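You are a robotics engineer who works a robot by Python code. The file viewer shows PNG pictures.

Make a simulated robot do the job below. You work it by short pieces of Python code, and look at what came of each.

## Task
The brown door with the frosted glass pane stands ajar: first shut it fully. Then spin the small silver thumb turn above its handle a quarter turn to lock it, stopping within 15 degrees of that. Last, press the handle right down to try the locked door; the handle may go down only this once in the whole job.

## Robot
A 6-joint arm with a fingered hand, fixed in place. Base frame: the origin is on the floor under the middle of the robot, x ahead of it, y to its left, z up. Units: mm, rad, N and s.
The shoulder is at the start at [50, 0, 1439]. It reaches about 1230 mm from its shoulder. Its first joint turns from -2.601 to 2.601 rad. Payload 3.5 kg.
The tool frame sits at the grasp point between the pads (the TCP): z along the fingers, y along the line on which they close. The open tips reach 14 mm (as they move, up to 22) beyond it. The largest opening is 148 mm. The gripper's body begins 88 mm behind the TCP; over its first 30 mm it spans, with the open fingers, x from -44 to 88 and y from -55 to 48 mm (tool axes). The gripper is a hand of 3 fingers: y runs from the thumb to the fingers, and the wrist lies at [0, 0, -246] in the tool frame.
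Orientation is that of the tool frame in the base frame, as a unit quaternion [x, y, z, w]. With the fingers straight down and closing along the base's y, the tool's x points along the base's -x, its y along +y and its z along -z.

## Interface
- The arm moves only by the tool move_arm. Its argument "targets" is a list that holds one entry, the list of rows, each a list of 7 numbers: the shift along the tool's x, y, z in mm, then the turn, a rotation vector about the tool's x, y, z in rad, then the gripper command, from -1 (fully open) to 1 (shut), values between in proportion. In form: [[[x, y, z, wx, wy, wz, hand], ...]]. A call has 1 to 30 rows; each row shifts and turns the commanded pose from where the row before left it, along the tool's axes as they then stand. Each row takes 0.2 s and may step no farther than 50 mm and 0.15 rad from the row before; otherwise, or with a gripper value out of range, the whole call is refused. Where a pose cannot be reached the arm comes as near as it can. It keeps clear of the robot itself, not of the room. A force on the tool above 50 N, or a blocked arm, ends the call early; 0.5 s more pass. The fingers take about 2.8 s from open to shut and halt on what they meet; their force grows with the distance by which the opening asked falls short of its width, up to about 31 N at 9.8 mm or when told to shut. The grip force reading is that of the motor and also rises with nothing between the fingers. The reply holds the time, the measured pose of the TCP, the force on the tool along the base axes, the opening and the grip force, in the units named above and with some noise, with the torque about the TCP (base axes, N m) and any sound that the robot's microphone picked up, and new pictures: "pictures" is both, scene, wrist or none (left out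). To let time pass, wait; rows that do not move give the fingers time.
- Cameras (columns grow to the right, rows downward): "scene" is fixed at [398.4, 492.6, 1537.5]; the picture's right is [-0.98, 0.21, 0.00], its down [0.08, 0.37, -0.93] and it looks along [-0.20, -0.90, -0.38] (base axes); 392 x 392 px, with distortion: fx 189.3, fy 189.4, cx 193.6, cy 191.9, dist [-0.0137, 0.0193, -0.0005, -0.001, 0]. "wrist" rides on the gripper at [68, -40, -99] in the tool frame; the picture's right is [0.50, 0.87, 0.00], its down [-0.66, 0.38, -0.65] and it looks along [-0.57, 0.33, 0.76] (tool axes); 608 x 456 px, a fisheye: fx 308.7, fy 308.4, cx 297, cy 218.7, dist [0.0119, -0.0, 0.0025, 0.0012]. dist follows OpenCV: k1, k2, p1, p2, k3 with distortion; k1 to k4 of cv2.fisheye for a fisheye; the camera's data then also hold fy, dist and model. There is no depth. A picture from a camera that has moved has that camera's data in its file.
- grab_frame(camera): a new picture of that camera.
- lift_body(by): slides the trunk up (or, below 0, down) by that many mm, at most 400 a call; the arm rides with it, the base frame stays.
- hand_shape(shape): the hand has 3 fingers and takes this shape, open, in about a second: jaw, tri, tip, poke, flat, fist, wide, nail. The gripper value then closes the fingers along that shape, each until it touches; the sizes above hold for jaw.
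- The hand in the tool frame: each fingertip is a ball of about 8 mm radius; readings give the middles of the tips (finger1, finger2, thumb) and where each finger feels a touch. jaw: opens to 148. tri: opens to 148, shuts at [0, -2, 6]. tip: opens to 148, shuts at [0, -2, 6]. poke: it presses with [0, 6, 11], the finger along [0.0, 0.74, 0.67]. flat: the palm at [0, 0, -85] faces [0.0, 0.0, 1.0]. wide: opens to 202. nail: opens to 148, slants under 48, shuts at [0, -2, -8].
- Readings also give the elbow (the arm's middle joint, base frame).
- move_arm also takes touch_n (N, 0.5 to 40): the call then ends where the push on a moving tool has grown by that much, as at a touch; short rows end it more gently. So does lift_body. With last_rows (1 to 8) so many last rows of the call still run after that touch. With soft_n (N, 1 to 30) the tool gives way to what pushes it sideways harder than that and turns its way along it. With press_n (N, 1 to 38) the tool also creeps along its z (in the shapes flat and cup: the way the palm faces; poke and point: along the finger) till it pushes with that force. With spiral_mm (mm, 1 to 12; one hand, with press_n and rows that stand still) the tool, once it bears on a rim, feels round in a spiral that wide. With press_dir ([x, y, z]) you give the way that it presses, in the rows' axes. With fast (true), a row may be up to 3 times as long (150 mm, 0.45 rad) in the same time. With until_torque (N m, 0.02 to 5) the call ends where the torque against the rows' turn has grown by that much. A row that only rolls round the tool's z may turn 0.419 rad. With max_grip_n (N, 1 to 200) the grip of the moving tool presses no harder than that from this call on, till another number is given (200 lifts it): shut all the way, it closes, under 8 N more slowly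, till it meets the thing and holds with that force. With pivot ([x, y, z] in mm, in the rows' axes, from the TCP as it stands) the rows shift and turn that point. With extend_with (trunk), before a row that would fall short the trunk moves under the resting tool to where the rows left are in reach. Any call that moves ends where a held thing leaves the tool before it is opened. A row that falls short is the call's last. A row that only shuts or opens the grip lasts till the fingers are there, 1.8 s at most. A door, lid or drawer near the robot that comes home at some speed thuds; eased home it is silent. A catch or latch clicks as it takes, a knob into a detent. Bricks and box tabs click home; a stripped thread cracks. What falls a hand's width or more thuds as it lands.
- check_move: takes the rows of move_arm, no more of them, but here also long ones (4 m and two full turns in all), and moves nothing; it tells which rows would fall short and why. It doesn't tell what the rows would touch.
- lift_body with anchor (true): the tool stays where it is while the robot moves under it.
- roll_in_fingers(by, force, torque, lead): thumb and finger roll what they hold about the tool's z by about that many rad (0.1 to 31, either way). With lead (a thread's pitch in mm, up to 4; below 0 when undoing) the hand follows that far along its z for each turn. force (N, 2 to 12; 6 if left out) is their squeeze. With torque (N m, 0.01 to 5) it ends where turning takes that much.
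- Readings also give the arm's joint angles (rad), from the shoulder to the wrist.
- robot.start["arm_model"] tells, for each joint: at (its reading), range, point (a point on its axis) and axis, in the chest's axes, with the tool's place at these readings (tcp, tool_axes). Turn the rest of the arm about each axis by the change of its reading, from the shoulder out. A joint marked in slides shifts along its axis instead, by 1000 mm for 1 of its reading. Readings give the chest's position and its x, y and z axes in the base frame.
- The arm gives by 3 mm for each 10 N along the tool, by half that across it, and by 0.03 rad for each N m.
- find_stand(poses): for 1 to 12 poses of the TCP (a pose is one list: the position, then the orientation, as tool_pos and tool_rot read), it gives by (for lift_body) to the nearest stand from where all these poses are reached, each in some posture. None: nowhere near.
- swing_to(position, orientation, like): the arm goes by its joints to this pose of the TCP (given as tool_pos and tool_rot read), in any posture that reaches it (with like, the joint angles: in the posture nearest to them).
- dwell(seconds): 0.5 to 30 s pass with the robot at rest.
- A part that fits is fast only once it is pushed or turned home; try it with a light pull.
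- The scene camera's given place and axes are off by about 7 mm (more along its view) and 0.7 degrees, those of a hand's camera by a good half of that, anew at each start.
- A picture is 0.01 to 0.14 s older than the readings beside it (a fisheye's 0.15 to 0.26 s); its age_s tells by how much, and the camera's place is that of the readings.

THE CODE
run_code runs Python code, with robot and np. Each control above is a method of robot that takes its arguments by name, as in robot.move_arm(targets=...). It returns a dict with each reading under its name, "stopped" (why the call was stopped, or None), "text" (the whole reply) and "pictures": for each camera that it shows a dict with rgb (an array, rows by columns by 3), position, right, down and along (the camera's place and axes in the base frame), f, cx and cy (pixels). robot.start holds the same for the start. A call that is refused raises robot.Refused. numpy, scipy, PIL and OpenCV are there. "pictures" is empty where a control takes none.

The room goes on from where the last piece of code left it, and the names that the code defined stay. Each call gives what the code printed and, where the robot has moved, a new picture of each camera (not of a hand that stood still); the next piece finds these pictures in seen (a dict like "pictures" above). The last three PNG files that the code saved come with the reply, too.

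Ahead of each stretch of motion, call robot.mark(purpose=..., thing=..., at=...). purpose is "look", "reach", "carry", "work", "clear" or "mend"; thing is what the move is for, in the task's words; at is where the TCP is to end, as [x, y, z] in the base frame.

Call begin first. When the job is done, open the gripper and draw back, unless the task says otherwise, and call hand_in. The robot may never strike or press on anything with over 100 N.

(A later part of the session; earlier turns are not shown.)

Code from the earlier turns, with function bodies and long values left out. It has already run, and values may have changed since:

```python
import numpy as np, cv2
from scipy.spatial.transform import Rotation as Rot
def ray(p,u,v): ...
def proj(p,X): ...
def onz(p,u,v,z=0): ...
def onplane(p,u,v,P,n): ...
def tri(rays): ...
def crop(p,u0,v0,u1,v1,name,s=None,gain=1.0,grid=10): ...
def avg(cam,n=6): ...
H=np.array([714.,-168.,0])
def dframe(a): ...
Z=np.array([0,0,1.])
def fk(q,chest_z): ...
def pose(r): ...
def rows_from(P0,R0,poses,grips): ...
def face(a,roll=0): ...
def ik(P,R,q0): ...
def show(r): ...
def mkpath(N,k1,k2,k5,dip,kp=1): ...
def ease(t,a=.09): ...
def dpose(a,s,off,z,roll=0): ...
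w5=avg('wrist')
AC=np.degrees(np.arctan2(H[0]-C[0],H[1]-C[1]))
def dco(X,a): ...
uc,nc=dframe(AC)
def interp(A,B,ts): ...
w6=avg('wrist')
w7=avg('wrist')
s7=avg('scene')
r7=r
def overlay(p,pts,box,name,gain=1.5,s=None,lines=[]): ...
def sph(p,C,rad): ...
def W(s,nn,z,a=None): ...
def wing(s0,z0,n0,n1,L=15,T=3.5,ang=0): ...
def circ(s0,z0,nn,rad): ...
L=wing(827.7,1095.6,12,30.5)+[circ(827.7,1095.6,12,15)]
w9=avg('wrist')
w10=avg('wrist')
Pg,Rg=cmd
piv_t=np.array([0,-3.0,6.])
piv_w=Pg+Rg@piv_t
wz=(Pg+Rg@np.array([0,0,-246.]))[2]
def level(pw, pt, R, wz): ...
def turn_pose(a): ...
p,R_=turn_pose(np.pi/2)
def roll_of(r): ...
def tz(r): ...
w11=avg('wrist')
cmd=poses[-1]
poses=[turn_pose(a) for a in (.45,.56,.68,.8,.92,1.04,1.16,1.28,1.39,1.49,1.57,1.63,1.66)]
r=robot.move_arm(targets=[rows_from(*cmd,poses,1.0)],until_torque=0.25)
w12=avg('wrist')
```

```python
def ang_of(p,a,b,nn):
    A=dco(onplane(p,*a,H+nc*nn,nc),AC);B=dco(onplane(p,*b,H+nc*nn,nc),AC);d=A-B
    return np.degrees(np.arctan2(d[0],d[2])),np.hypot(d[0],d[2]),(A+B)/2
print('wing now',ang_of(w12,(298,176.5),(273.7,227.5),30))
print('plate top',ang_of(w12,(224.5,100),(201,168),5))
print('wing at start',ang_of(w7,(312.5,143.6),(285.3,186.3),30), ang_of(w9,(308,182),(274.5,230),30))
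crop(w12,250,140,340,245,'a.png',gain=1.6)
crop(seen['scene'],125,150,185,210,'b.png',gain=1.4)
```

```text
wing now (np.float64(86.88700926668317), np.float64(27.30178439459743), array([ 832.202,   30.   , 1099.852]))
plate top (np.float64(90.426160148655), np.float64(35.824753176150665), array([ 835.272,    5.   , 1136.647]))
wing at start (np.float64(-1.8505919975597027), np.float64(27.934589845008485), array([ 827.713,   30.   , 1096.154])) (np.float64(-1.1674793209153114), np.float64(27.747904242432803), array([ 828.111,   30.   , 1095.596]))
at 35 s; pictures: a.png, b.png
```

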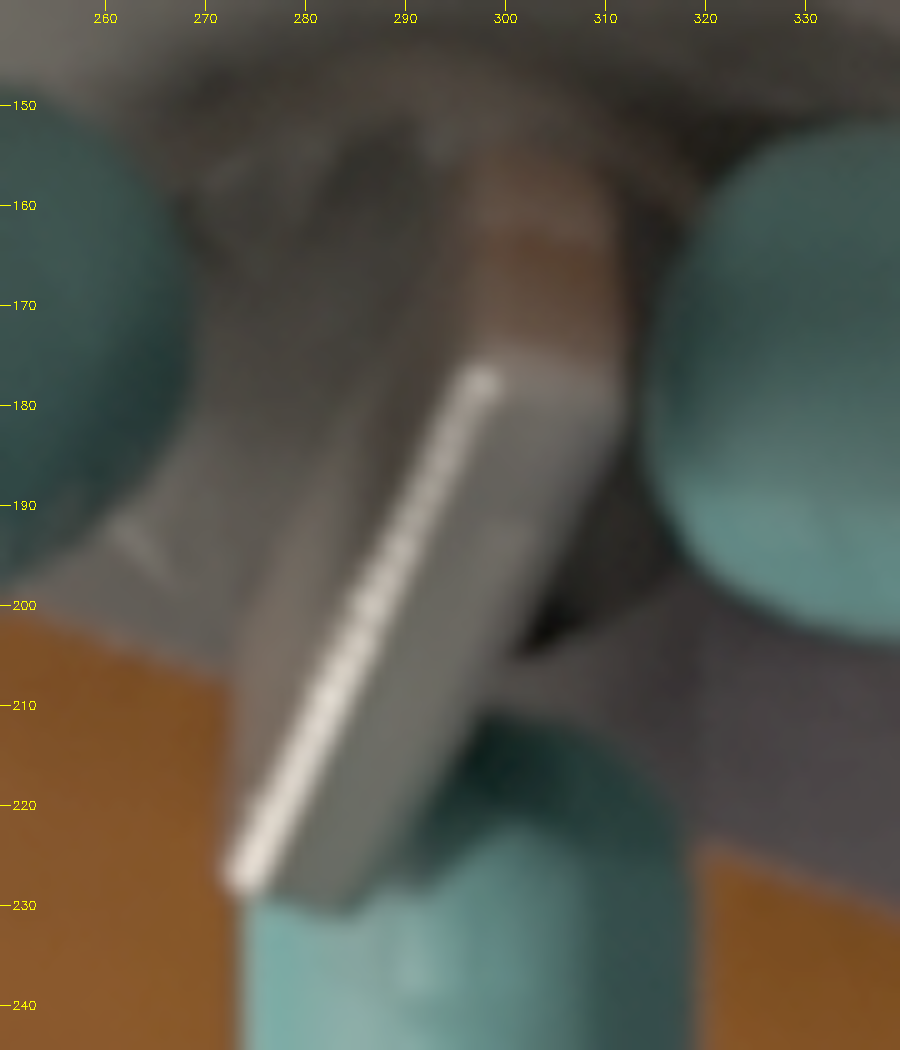

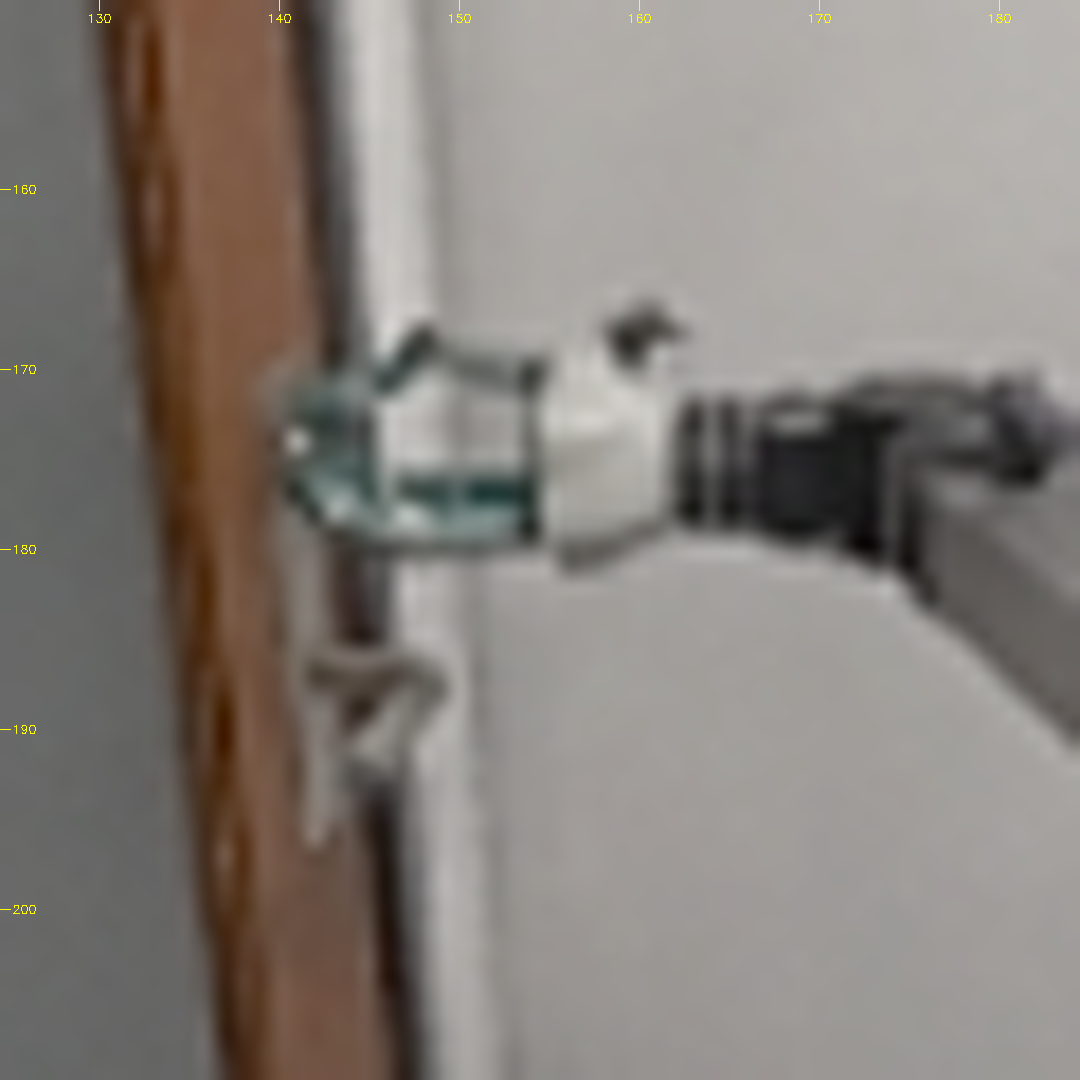

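```python
r12=r;cmd=poses[-1]
camT=dict(w7);Pp,Rp=pose(r7)
camT['position']=np.array([68.5,-40,-99.])+3*np.array([-0.566,0.329,0.756]);camT['right']=np.array([0.5,0.866,0]);camT['down']=np.array([-0.655,0.379,-0.654]);camT['along']=np.array([-0.566,0.328,0.756])
for off in (9,11,13):
    print('off',off)
    for nm,big,small in [('open',(74,197),(94.5,124.5)),('mid',(108,198),(197.5,166)),('shut',(167,210),(251,188))]:
        B=onplane(camT,*big,np.array([off+1,0,0]),np.array([1.,0,0]));S_=onplane(camT,*small,np.array([off-1,0,0]),np.array([1.,0,0]))
        print(' ',nm,B,S_,np.linalg.norm((B-S_)[1:]))
crop(w9,0,250,260,400,'a.png',gain=1.5)
crop(w7,30,220,260,340,'b.png',gain=1.5)
crop(w12,320,320,450,420,'c.png',gain=1.5)
```

```text
off 9
  open [ 10.    -66.697 -48.073] [  8.    -79.726 -15.339] 35.2314278147303
  mid [ 10.    -59.14  -43.822] [  8.    -42.002 -13.613] 34.73230226377919
  shut [ 10.    -44.209 -39.509] [  8.    -22.715 -12.751] 34.32170797896511
off 11
  open [ 12.    -65.722 -49.786] [ 10.    -78.341 -18.108] 34.09952436851087
  mid [ 12.    -58.432 -45.685] [ 10.   -41.9  -16.44] 33.59423016298407
  shut [ 12.    -44.026 -41.524] [ 10.    -23.269 -15.608] 33.203905932586146
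off 13
  open [ 14.    -64.747 -51.5  ] [ 12.    -76.956 -20.876] 32.96762360602159
  mid [ 14.    -57.723 -47.548] [ 12.    -41.799 -19.267] 32.45624496714873
  shut [ 14.    -43.843 -43.539] [ 12.    -23.823 -18.464] 32.08617739694406
at 35 s; pictures: a.png, b.png, c.png
```

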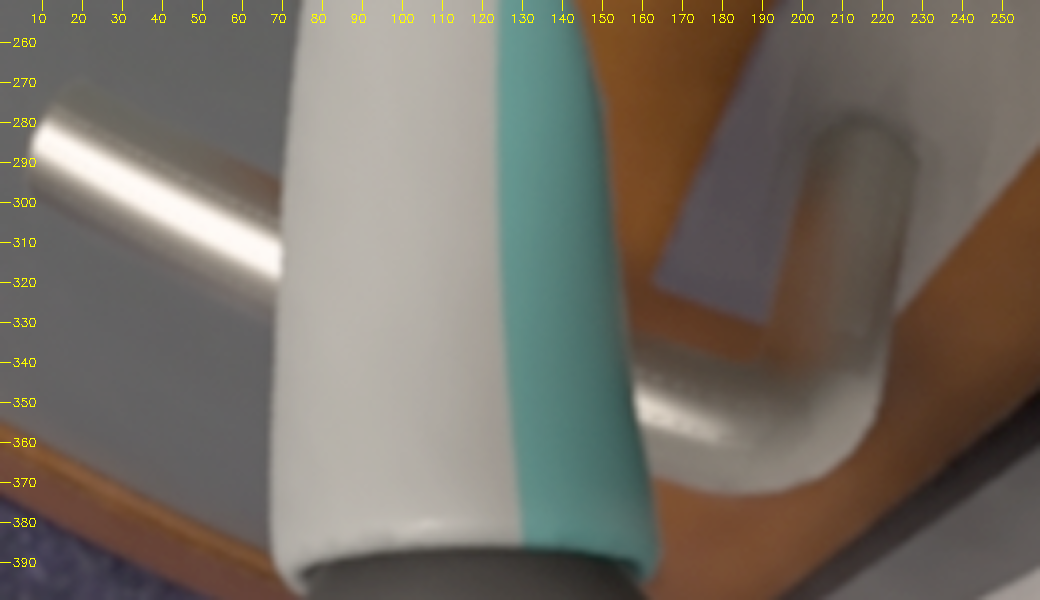

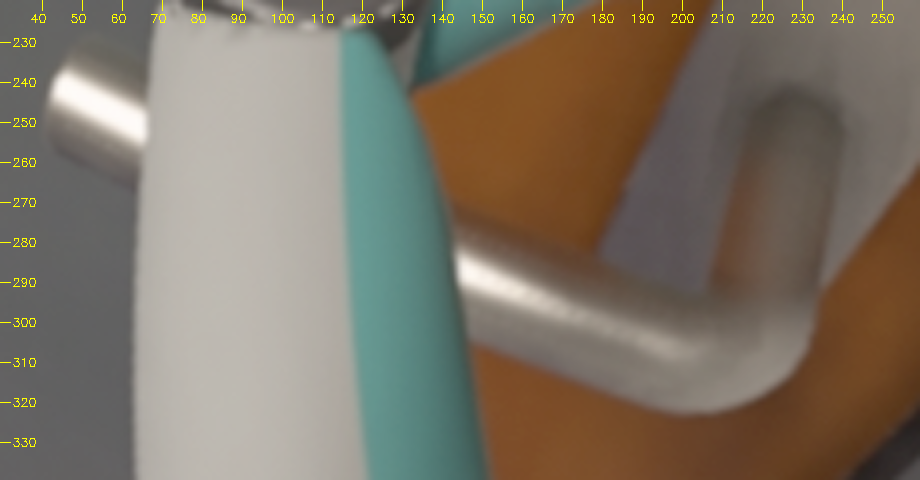

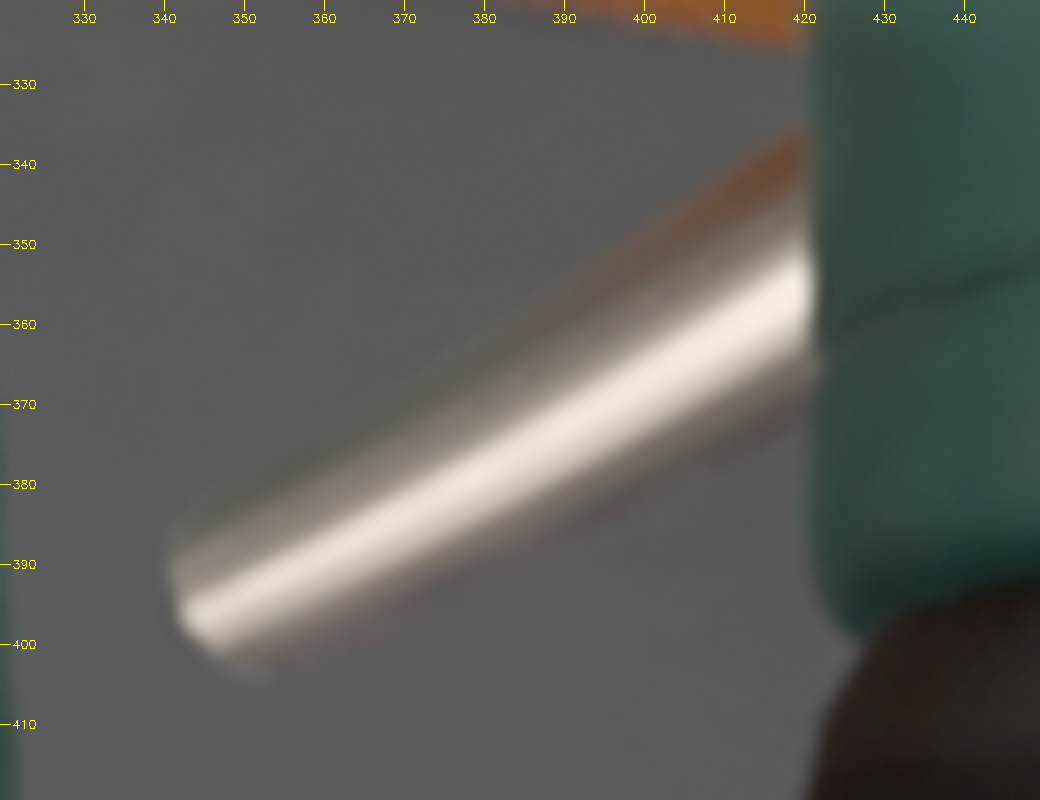

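```python
X,e=tri([ray(w9,14,284.5),ray(w7,48.5,243.5),ray(w12,348,391.5),ray(w6,59,310),ray(w5,49,359.5)]);print('tip',dco(X,AC),e)
X,e=tri([ray(w9,216,289),ray(w7,228,251),ray(w6,193,309),ray(w5,192,357)]);print('root',dco(X,AC),e)
def lever(th,s0=828,z0=992,nb=54,Lh=125,rad=9):
    e=np.array([-np.cos(th),-np.sin(th)]);m=np.array([-np.sin(th),np.cos(th)])
    def pt(l,k,nn): q=l*e+k*m;return W(s0+q[0],nn,z0+q[1])
    out=[np.array([pt(0,0,5),pt(0,0,nb),pt(Lh,0,nb)])]
    for l in (25,50,75,100,Lh): out.append(np.array([pt(l,rad*np.cos(t),nb+rad*np.sin(t)) for t in np.linspace(0,6.284,30)]))
    out.append(circ(s0,z0,5,rad))
    return out
overlay(w9,[],(0,250,260,400),'a.png',lines=lever(0))
overlay(w6,[],(40,270,240,400),'b.png',lines=lever(0))
overlay(s7,[],(125,160,175,210),'c.png',lines=lever(0))
```

```text
tip [713.451  60.873 998.716] [np.float64(0.256940399698354), np.float64(0.7563064075870619), np.float64(2.918214776897491), np.float64(1.372725831435597), np.float64(1.6144765200230706)]
root [ 824.078   16.578 1007.244] [np.float64(1.4780948735075787), np.float64(0.5578439389627796), np.float64(0.5511910502983702), np.float64(0.5652156715419115)]
at 35 s; pictures: a.png, b.png, c.png
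```

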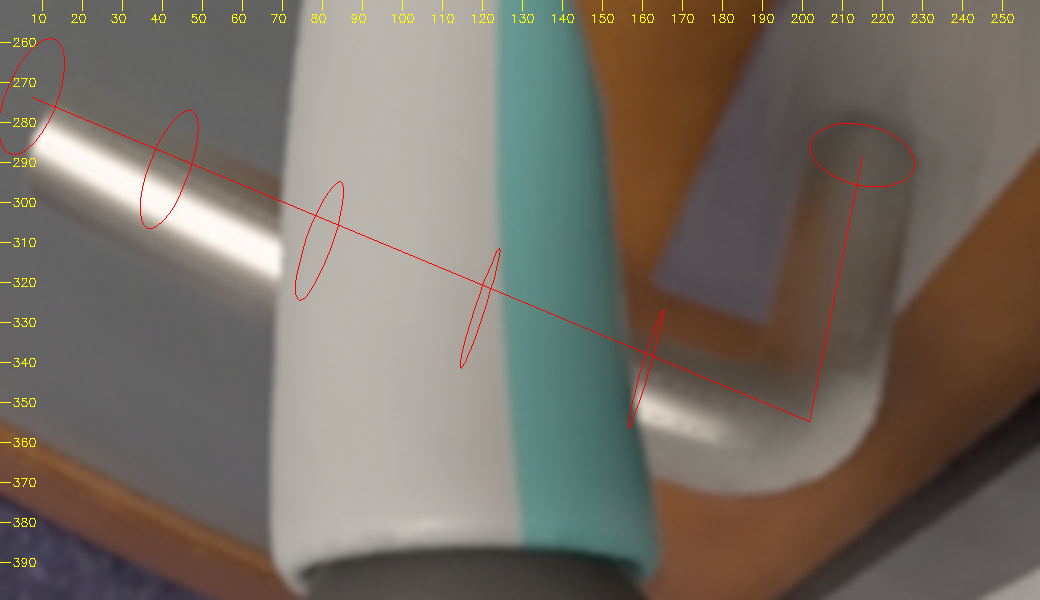

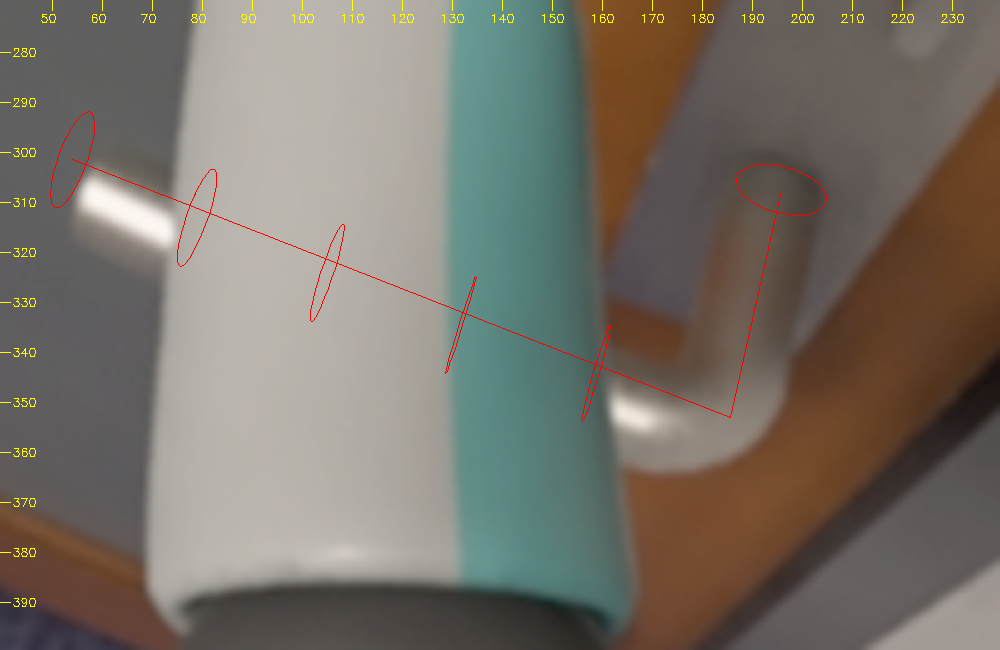

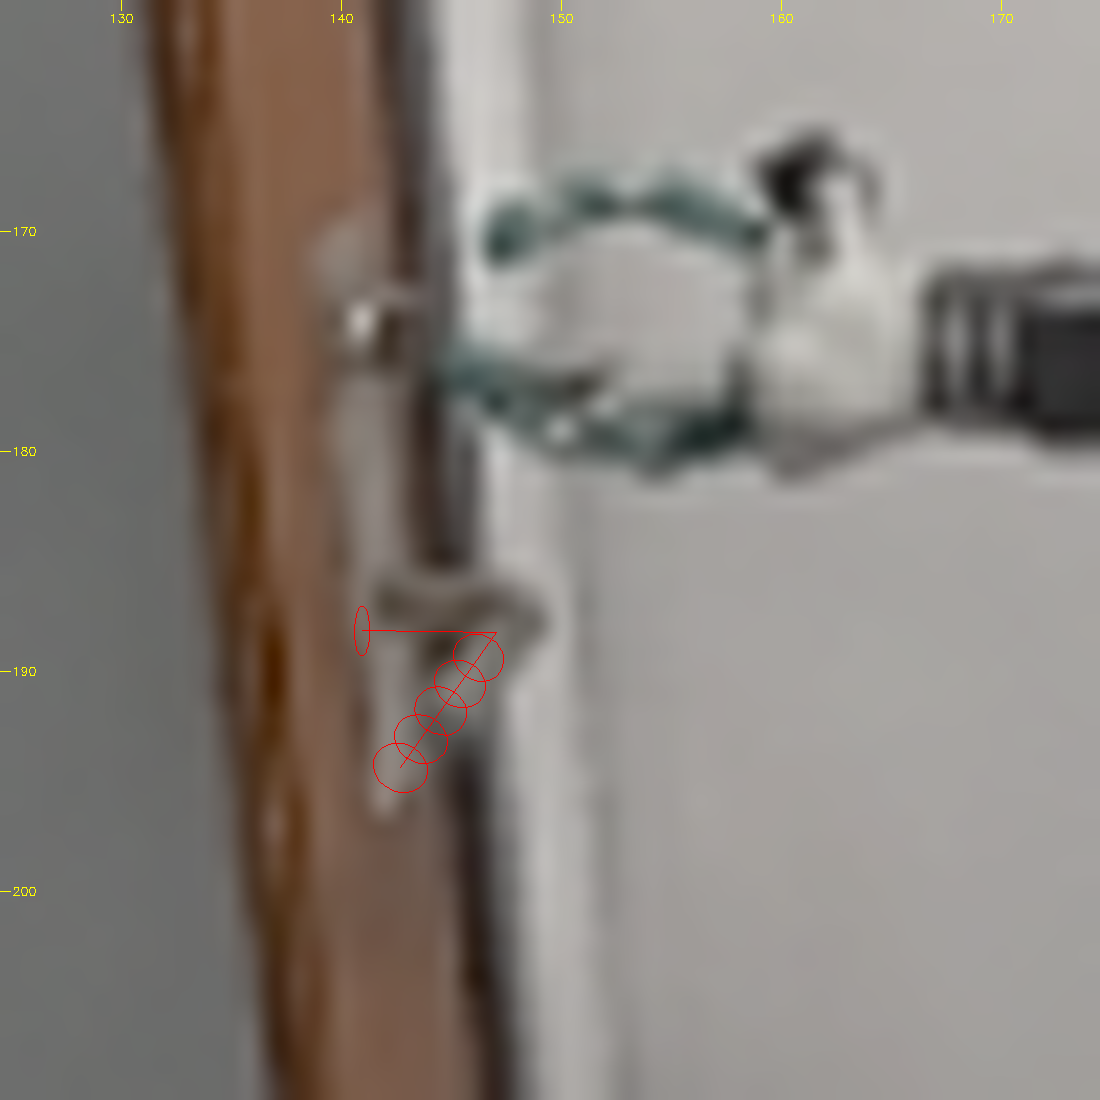

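```python
def vline(s,nn): return np.array([W(s,nn,z) for z in np.linspace(900,1350,40)])
crop(w12,0,170,300,330,'a.png',gain=1.7)
crop(w9,60,0,200,200,'b.png',gain=1.7)
crop(w7,80,0,220,200,'c.png',gain=1.7)
for p in (w7,w9,w12): print(dco(p['position'],AC))
```

```text
[ 787.66   160.202 1163.7  ]
[ 792.227  124.747 1162.7  ]
[ 901.732  124.991 1128.   ]
at 35 s; pictures: a.png, b.png, c.png
```

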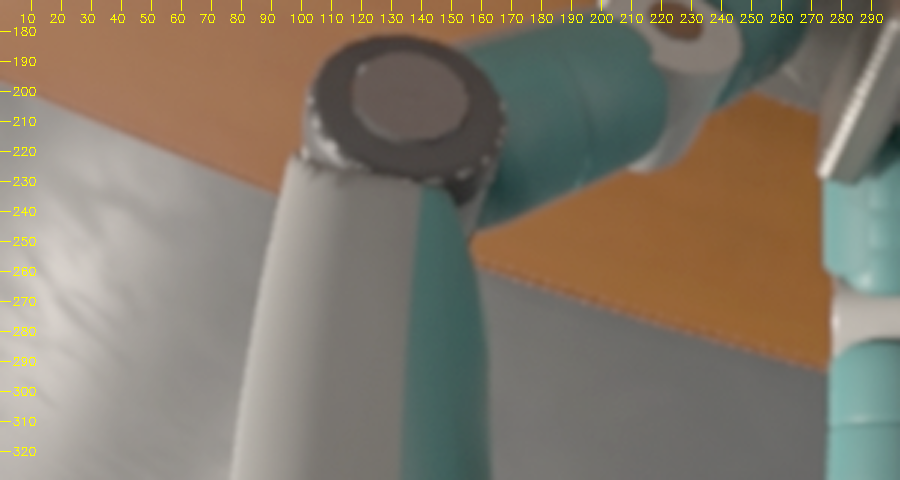

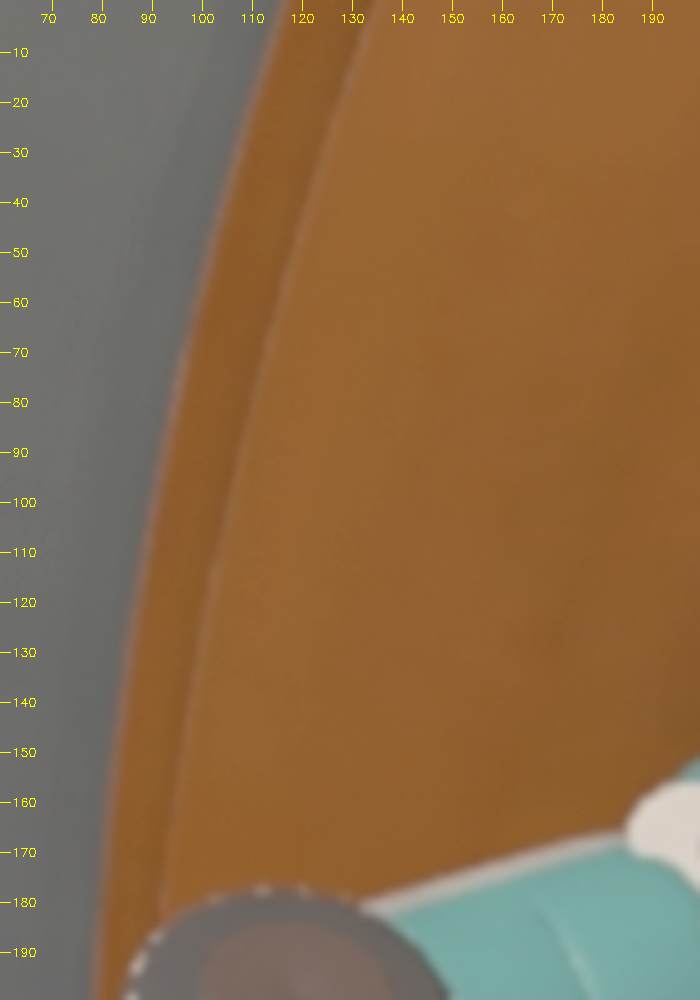

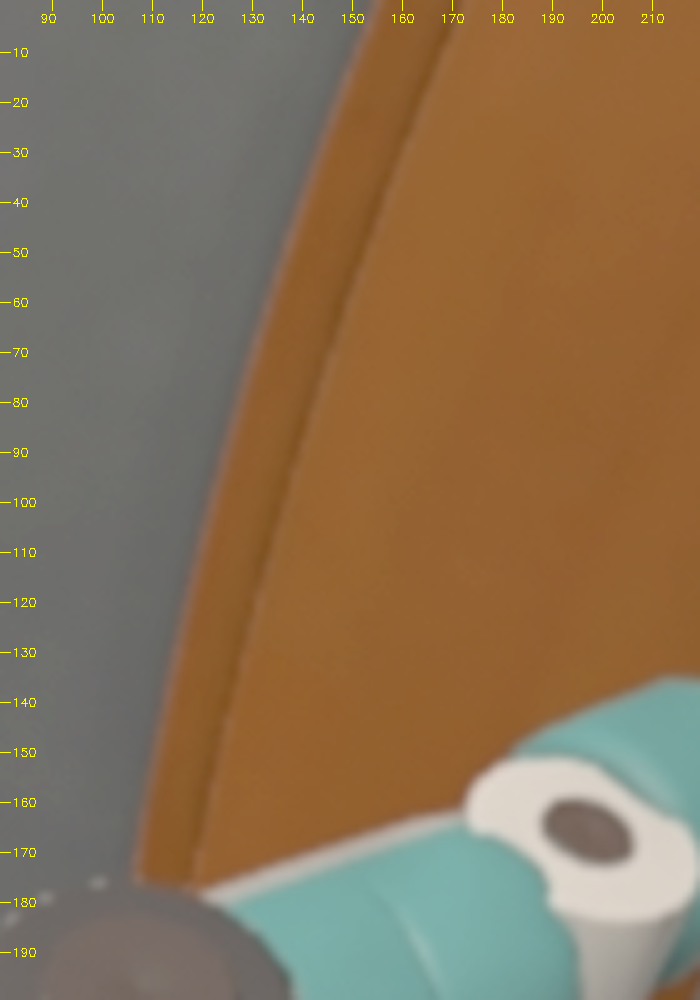

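```python
print(dco(onplane(w12,200,271,H,nc),AC),dco(onplane(w9,102,115,H,nc),AC),dco(onplane(w7,130,120,H,nc),AC))
robot.mark(purpose='clear',thing='small silver thumb turn',at=[float(x) for x in cmd[0]+nc*26])
poses=[cmd]+[(cmd[0]+nc*d,cmd[1]) for d in (4,12,21,26)]
r=robot.move_arm(targets=[rows_from(*cmd,poses,.45)]);show(r);cmd=poses[-1]
w13=avg('wrist')
crop(w13,220,70,400,230,'a.png',gain=1.6)
```

```text
[ 735.559    0.    1119.947] [ 733.166    0.    1078.945] [ 731.794   -0.    1061.013]
t: 38.0
tool_pos: [463.6, -959.1, 1092.5]
tool_rot: [-0.413, 0.579, -0.535, 0.456]
wrist_force: [-0.5, -0.6, 0.1]
wrist_torque: [0.0, -0.02, -0.01]
finger_gap: 41.0
grasp_force: 0.2
shape: jaw
fingertips: [[23.8, 14.3, 6.2], [-23.9, 14.9, 5.9], [-0.3, -28.3, 6.2]]
joint angles: [1.379, 0.0, 0.239, 0.239, 1.557, -1.134, 1.663]
joints allow a turn about the tool's z of: [1.222, -4.538]
chest position: [0.2, 0.6, 1094.6]
at 38 s; pictures: scene, wrist, a.png
```

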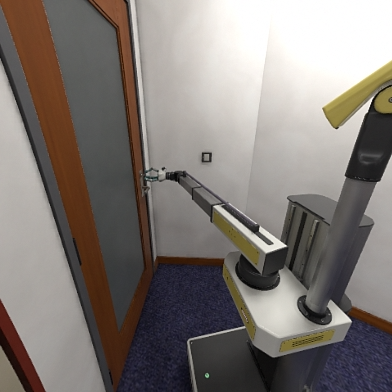

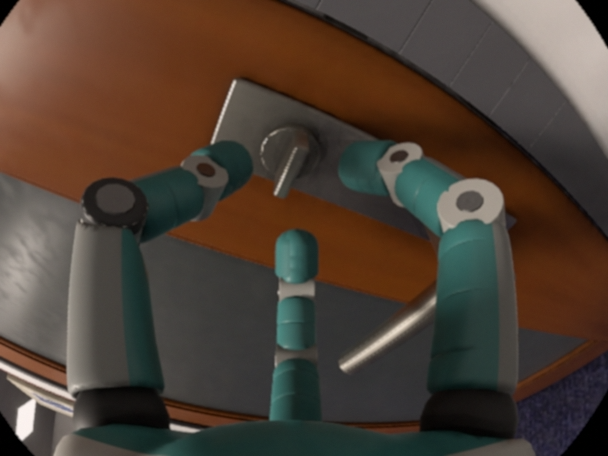

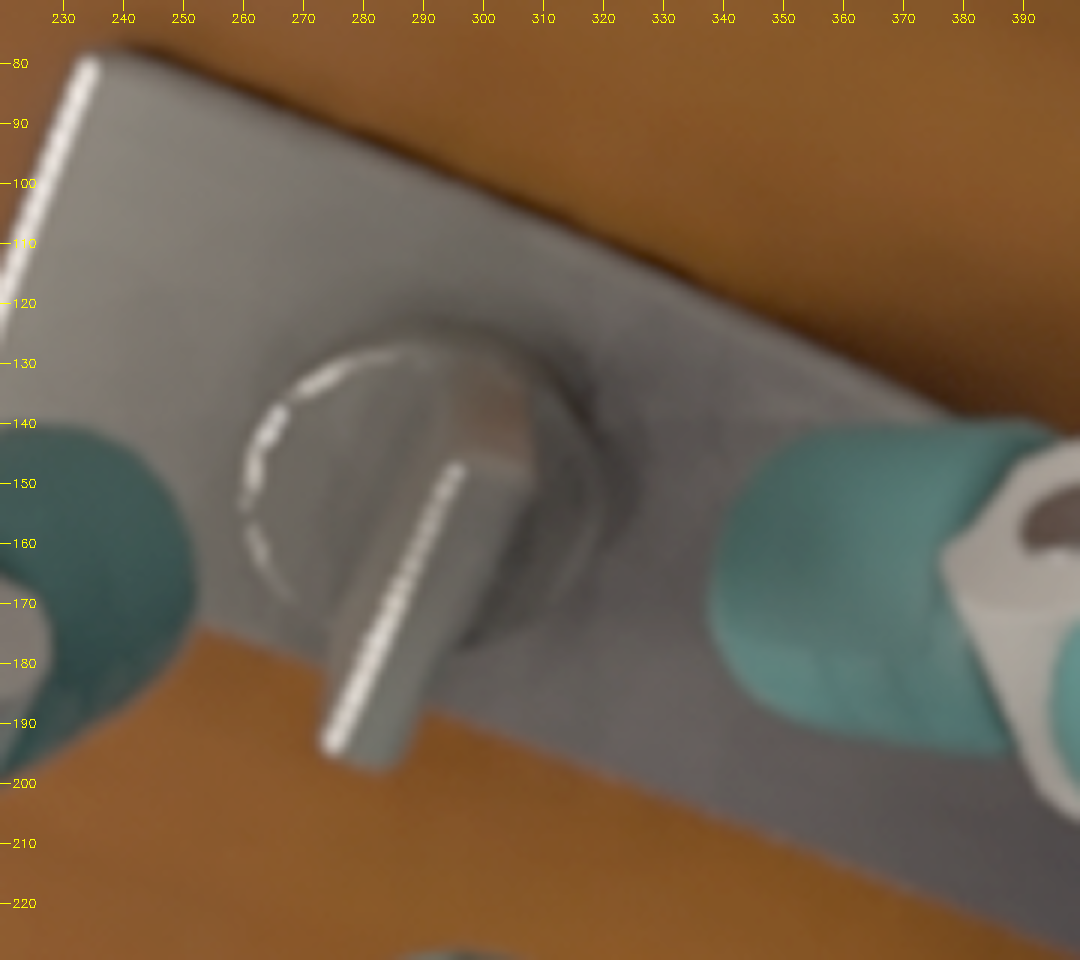

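```python
print('wing',ang_of(w13,(296,147),(274.7,194.5),30),'plate',ang_of(w13,(234.3,80),(220.5,119.5),5))
PHI=np.radians(130);zc=wz
s_a,n_a,z_a=dco(cmd[0],AC);poses=[];gr=[]
N=12
for i in range(1,N+1):
    t=i/N;e=float(ease(t,.25));k=np.clip((e-.55)/.45,0,1);k=k*k*(3-2*k) if i==N else k**1.5
    poses.append(dpose(AC,s_a+(725.5-s_a)*e,n_a+(24-n_a)*k,z_a+(zc-z_a)*e,roll=1.66+(PHI-1.66)*e));gr.append(float(min(1.0,.45+.09*i)))
print(np.array([dco(p,AC) for p,_ in poses]))
rows=rows_from(*cmd,poses,gr)
robot.mark(purpose='reach',thing='door handle',at=[float(x) for x in W(725.5,24,1053)])
r=robot.move_arm(targets=[rows]);show(r);cmd=poses[-1]
w14=avg('wrist');s14=avg('scene')
LV=dict(s0=830.5,z0=991.5,nb=58,Lh=116,rad=9.5)
overlay(w14,[],(0,0,608,456),'a.png',lines=lever(0,**LV),s=2)
crop(s14,120,160,180,215,'b.png',gain=1.4)
print(dco(pose(r)[0],AC))
```

```text
wing (np.float64(86.8182916099769), np.float64(27.917490285447983), array([ 831.134,   30.   , 1097.416])) plate (np.float64(88.82840130302883), np.float64(22.4267388016566), array([ 843.639,    5.   , 1134.6  ]))
[[ 827.803   52.035 1092.237]
 [ 822.012   52.035 1092.399]
 [ 812.361   52.035 1092.669]
 [ 800.779   52.035 1092.993]
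 [ 789.198   52.035 1093.318]
 [ 777.616   52.035 1093.642]
 [ 766.035   50.632 1093.966]
 [ 754.454   45.397 1094.29 ]
 [ 742.872   38.029 1094.614]
 [ 733.221   30.629 1094.884]
 [ 727.43    25.713 1095.046]
 [ 725.5     24.    1095.1  ]]
t: 40.6
tool_pos: [515.7, -867.0, 1094.3]
tool_rot: [-0.218, 0.673, -0.376, 0.598]
wrist_force: [-0.5, 0.6, 0.3]
wrist_torque: [-0.02, -0.01, 0.01]
finger_gap: 0.2
grasp_force: 9.0
shape: jaw
fingertips: [[7.3, 3.6, 6.1], [-4.6, 3.6, 6.9], [-0.6, -6.0, 5.7]]
joint angles: [1.295, 0.0, 0.199, 0.199, 1.567, -1.051, 2.265]
joints allow a turn about the tool's z of: [0.698, -5.236]
chest position: [0.2, 0.6, 1094.6]
[ 726.204   23.502 1094.3  ]
at 41 s; pictures: scene, wrist, a.png, b.png
```

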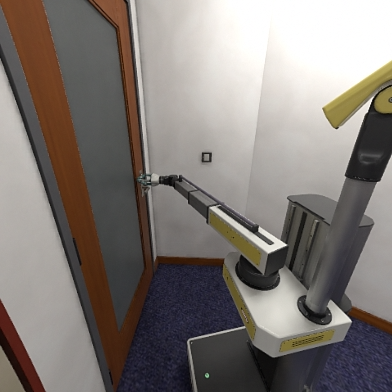

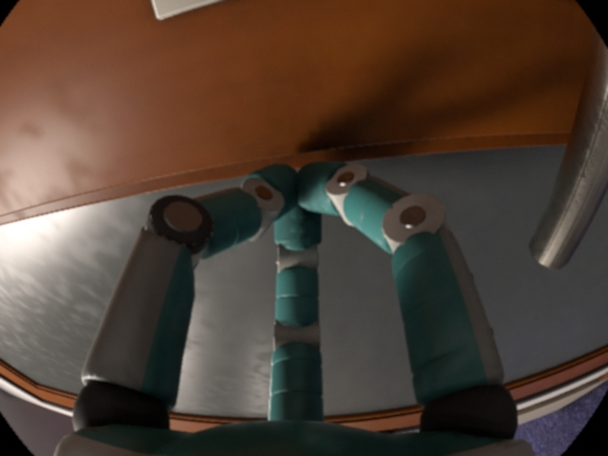

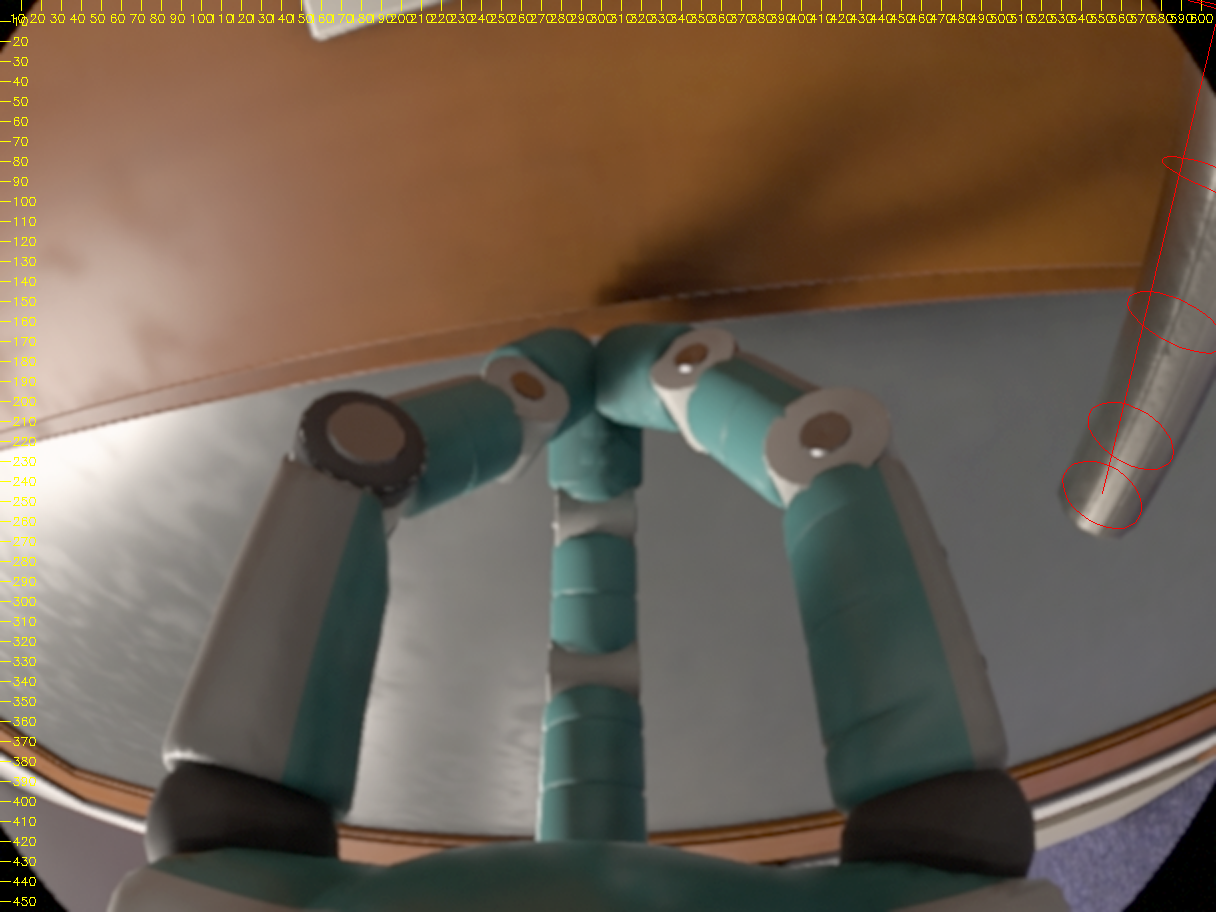

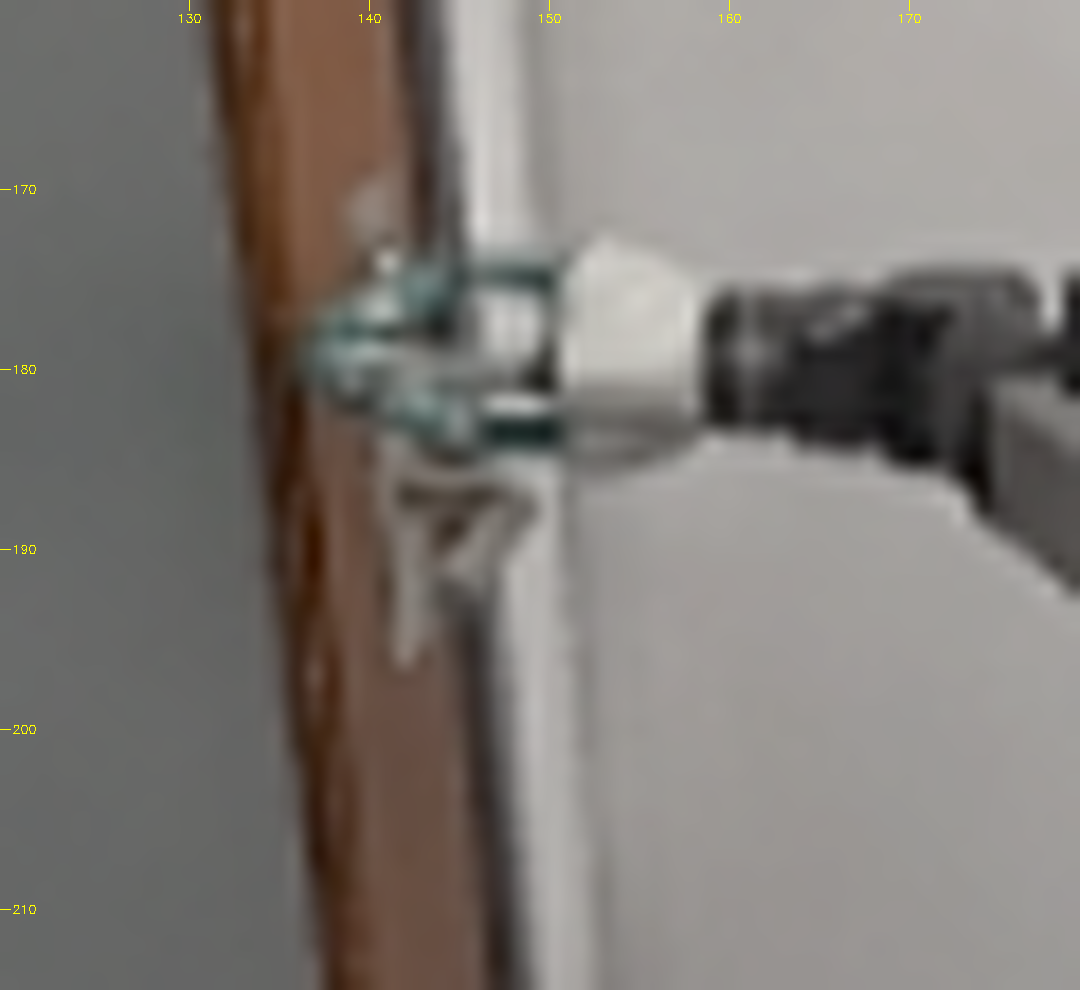

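```python
robot.mark(purpose='work',thing='door handle',at=[float(x) for x in W(740,24,985)])
r=robot.lift_body(by=-72,touch_n=25);show(r);print(r['stopped'])
w15=avg('wrist');s15=avg('scene')
P,R=pose(r);print(dco(P,AC))
f=np.array(r['wrist_force']);print('force s,n,z',f@uc,f@nc,f[2])
overlay(w15,[],(304,0,608,456),'a.png',lines=lever(np.radians(10),**LV)[:1]+lever(np.radians(20),**LV)+lever(np.radians(30),**LV)[:1],s=2)
crop(s15,120,160,180,215,'b.png',gain=1.4)
```

```text
t: 45.6
tool_pos: [515.5, -864.7, 1023.0]
tool_rot: [-0.221, 0.676, -0.376, 0.594]
wrist_force: [-0.6, 0.5, 8.0]
wrist_torque: [-0.04, 0.38, -0.08]
finger_gap: 0.2
grasp_force: 8.9
shape: jaw
fingertips: [[5.6, 3.0, 6.8], [-6.5, 2.2, 6.8], [-0.2, -6.3, 7.0]]
touch: [[41.6, 23.6, -35.7], -, -]
joint angles: [1.295, 0.0, 0.199, 0.199, 1.555, -1.049, 2.269]
chest position: [-1.0, 0.8, 1025.8]
None
[ 724.02    24.252 1023.   ]
force s,n,z -0.34018394405269614 0.7030468577618081 8.0
at 46 s; pictures: scene, wrist, a.png, b.png
```

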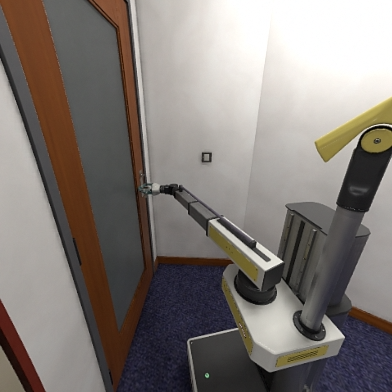

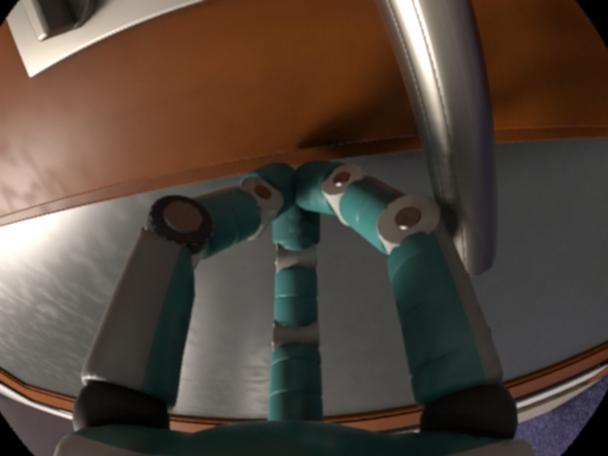

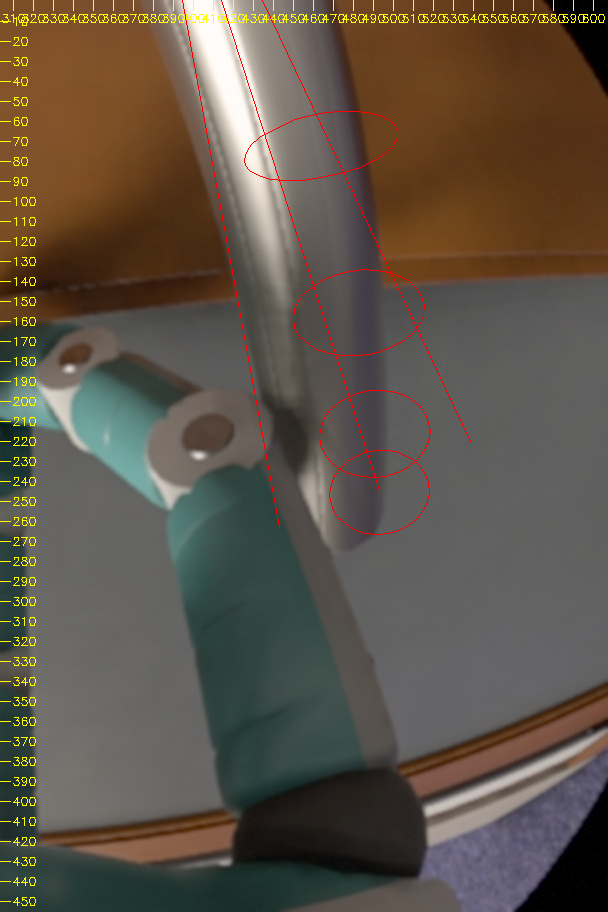

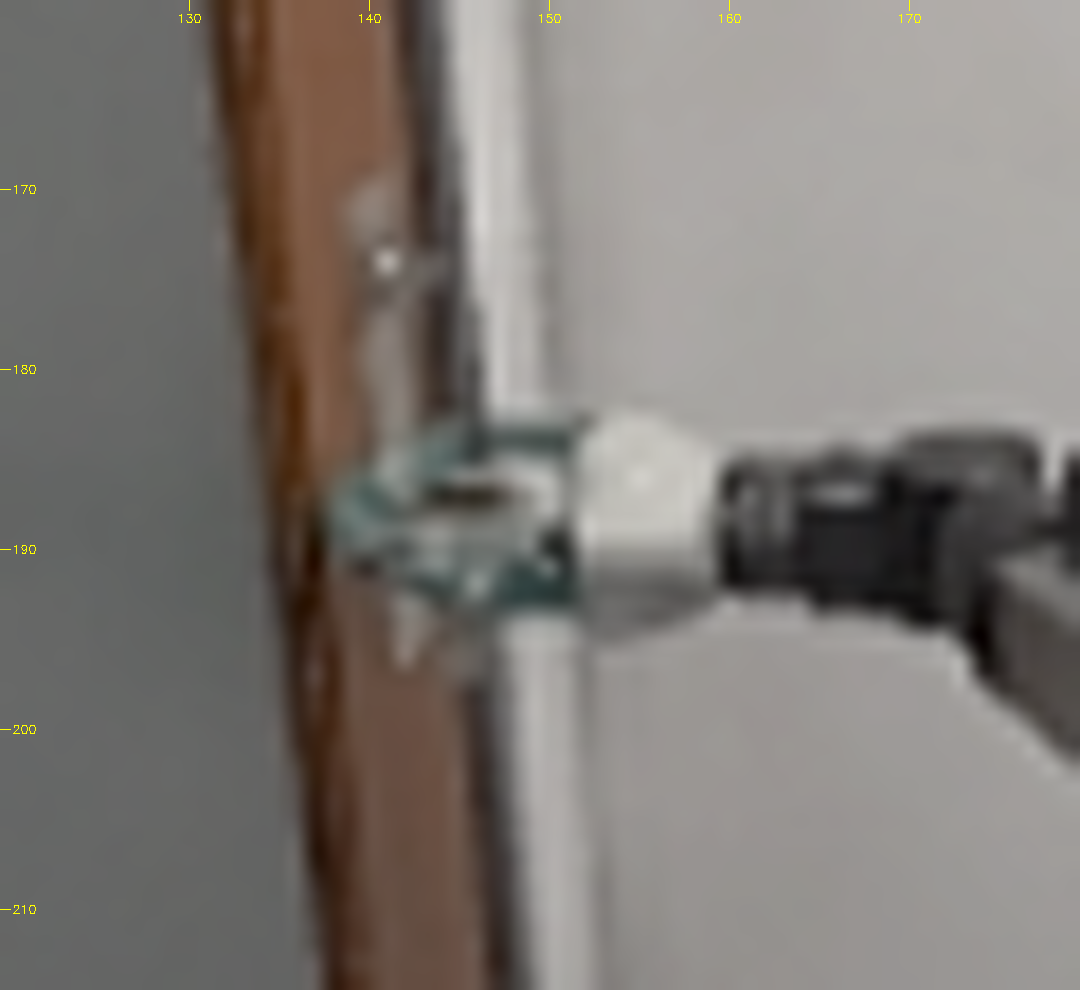

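```python
r15=r;P15,R15=pose(r)
K_t=np.array([36.,21.,-40.]);k0=dco(P15+R15@K_t,AC);wz2=(P15+R15@np.array([0,0,-246.]))[2]
rel=np.array([k0[0]-830.5,k0[2]-991.5]);print(k0,np.hypot(*rel),wz2)
n_tcp=dco(P15,AC)[1]
def press_pose(dth):
    c,s_=np.cos(dth),np.sin(dth);q=np.array([c*rel[0]-s_*rel[1],s_*rel[0]+c*rel[1]])
    p,R=level(W(830.5+q[0],k0[1],991.5+q[1]),K_t,R15,wz2)
    p=p+nc*(n_tcp+3*abs(dth)-dco(p,AC)[1])
    return p,R
poses=[press_pose(np.radians(d)) for d in np.arange(2,44.1,2)]
for p,R in poses[::3]: print(dco(p,AC),np.degrees(np.arcsin(R[2,2])).round(1),dco(p+R@K_t,AC))
rows=rows_from(P15,R15,poses,1.0)
print(robot.check_move(targets=[rows])['text'])
```

```text
[738.225  64.764 984.348] 92.55191042298726 1025.854747212331
[ 724.328   24.356 1019.145] -1.6 [738.531  65.47  981.132]
[ 725.923   24.67  1007.622] -4.3 [740.118  67.521 971.576]
[728.508  24.985 996.26 ] -6.9 [742.696  69.461 962.237]
[732.054  25.299 985.187] -9.5 [746.236  71.276 953.22 ]
[736.523  25.613 974.534] -12.0 [750.699  72.955 944.621]
[741.866  25.927 964.428] -14.5 [756.036  74.489 936.537]
[748.024  26.241 954.992] -16.7 [762.189  75.875 929.054]
[754.929  26.555 946.347] -18.9 [769.091  77.113 922.256]
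every row is in reach
fingertips at the last pose, as now bent (base frame): [[511.0, -898.0, 938.0], [516.0, -890.0, 945.0], [515.0, -900.0, 948.0]]
at 46 s; pictures: scene, wrist
```

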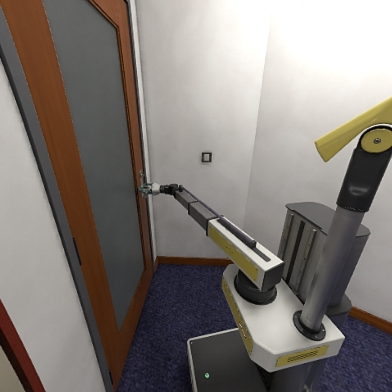

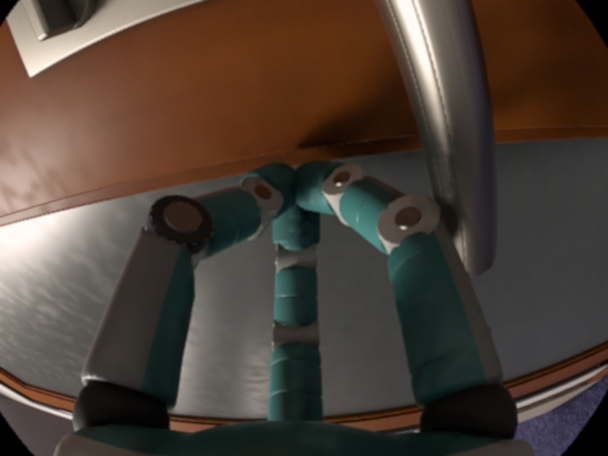

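```python
r=robot.move_arm(targets=[rows],touch_n=15);show(r);print(r['stopped'])
w16=avg('wrist');s16=avg('scene')
P,R=pose(r);print(dco(P,AC),dco(P+R@K_t,AC))
f=np.array(r['wrist_force']);print('force s,n,z',f@uc,f@nc,f[2])
overlay(w16,[],(250,0,608,456),'a.png',lines=sum([lever(np.radians(a),**LV)[:1] for a in (30,35,45,50)],[])+lever(np.radians(40),**LV),s=2)
crop(s16,120,160,180,215,'b.png',gain=1.4)
```

```text
t: 49.5
tool_pos: [509.8, -870.2, 965.2]
tool_rot: [-0.242, 0.751, -0.328, 0.52]
wrist_force: [-1.4, 10.7, 14.8]
wrist_torque: [0.16, 0.52, -0.38]
finger_gap: 0.2
grasp_force: 8.6
shape: jaw
fingertips: [[4.4, 3.3, 5.8], [-7.3, 2.7, 6.7], [0.6, -6.9, 7.0]]
touch: [[34.3, 16.8, -24.9], -, -]
joint angles: [1.295, 0.0, 0.202, 0.202, 1.285, -1.065, 2.412]
joints allow a turn about the tool's z of: [0.524, -5.411]
chest position: [0.2, 2.7, 1024.5]
heard: thud
stopped in row 17: the force on the tool changed by as much as was asked; the commanded pose now lies on the row's line, as far along as the tool got
stopped in row 17: the force on the tool changed by as much as was asked; the commanded pose now lies on the row's line, as far along as the tool got
[730.734  28.453 965.2  ] [744.549  76.92  936.965]
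force s,n,z -10.0445354755471 3.9442752287937215 14.8
at 54 s; pictures: scene, wrist, a.png, b.png
```

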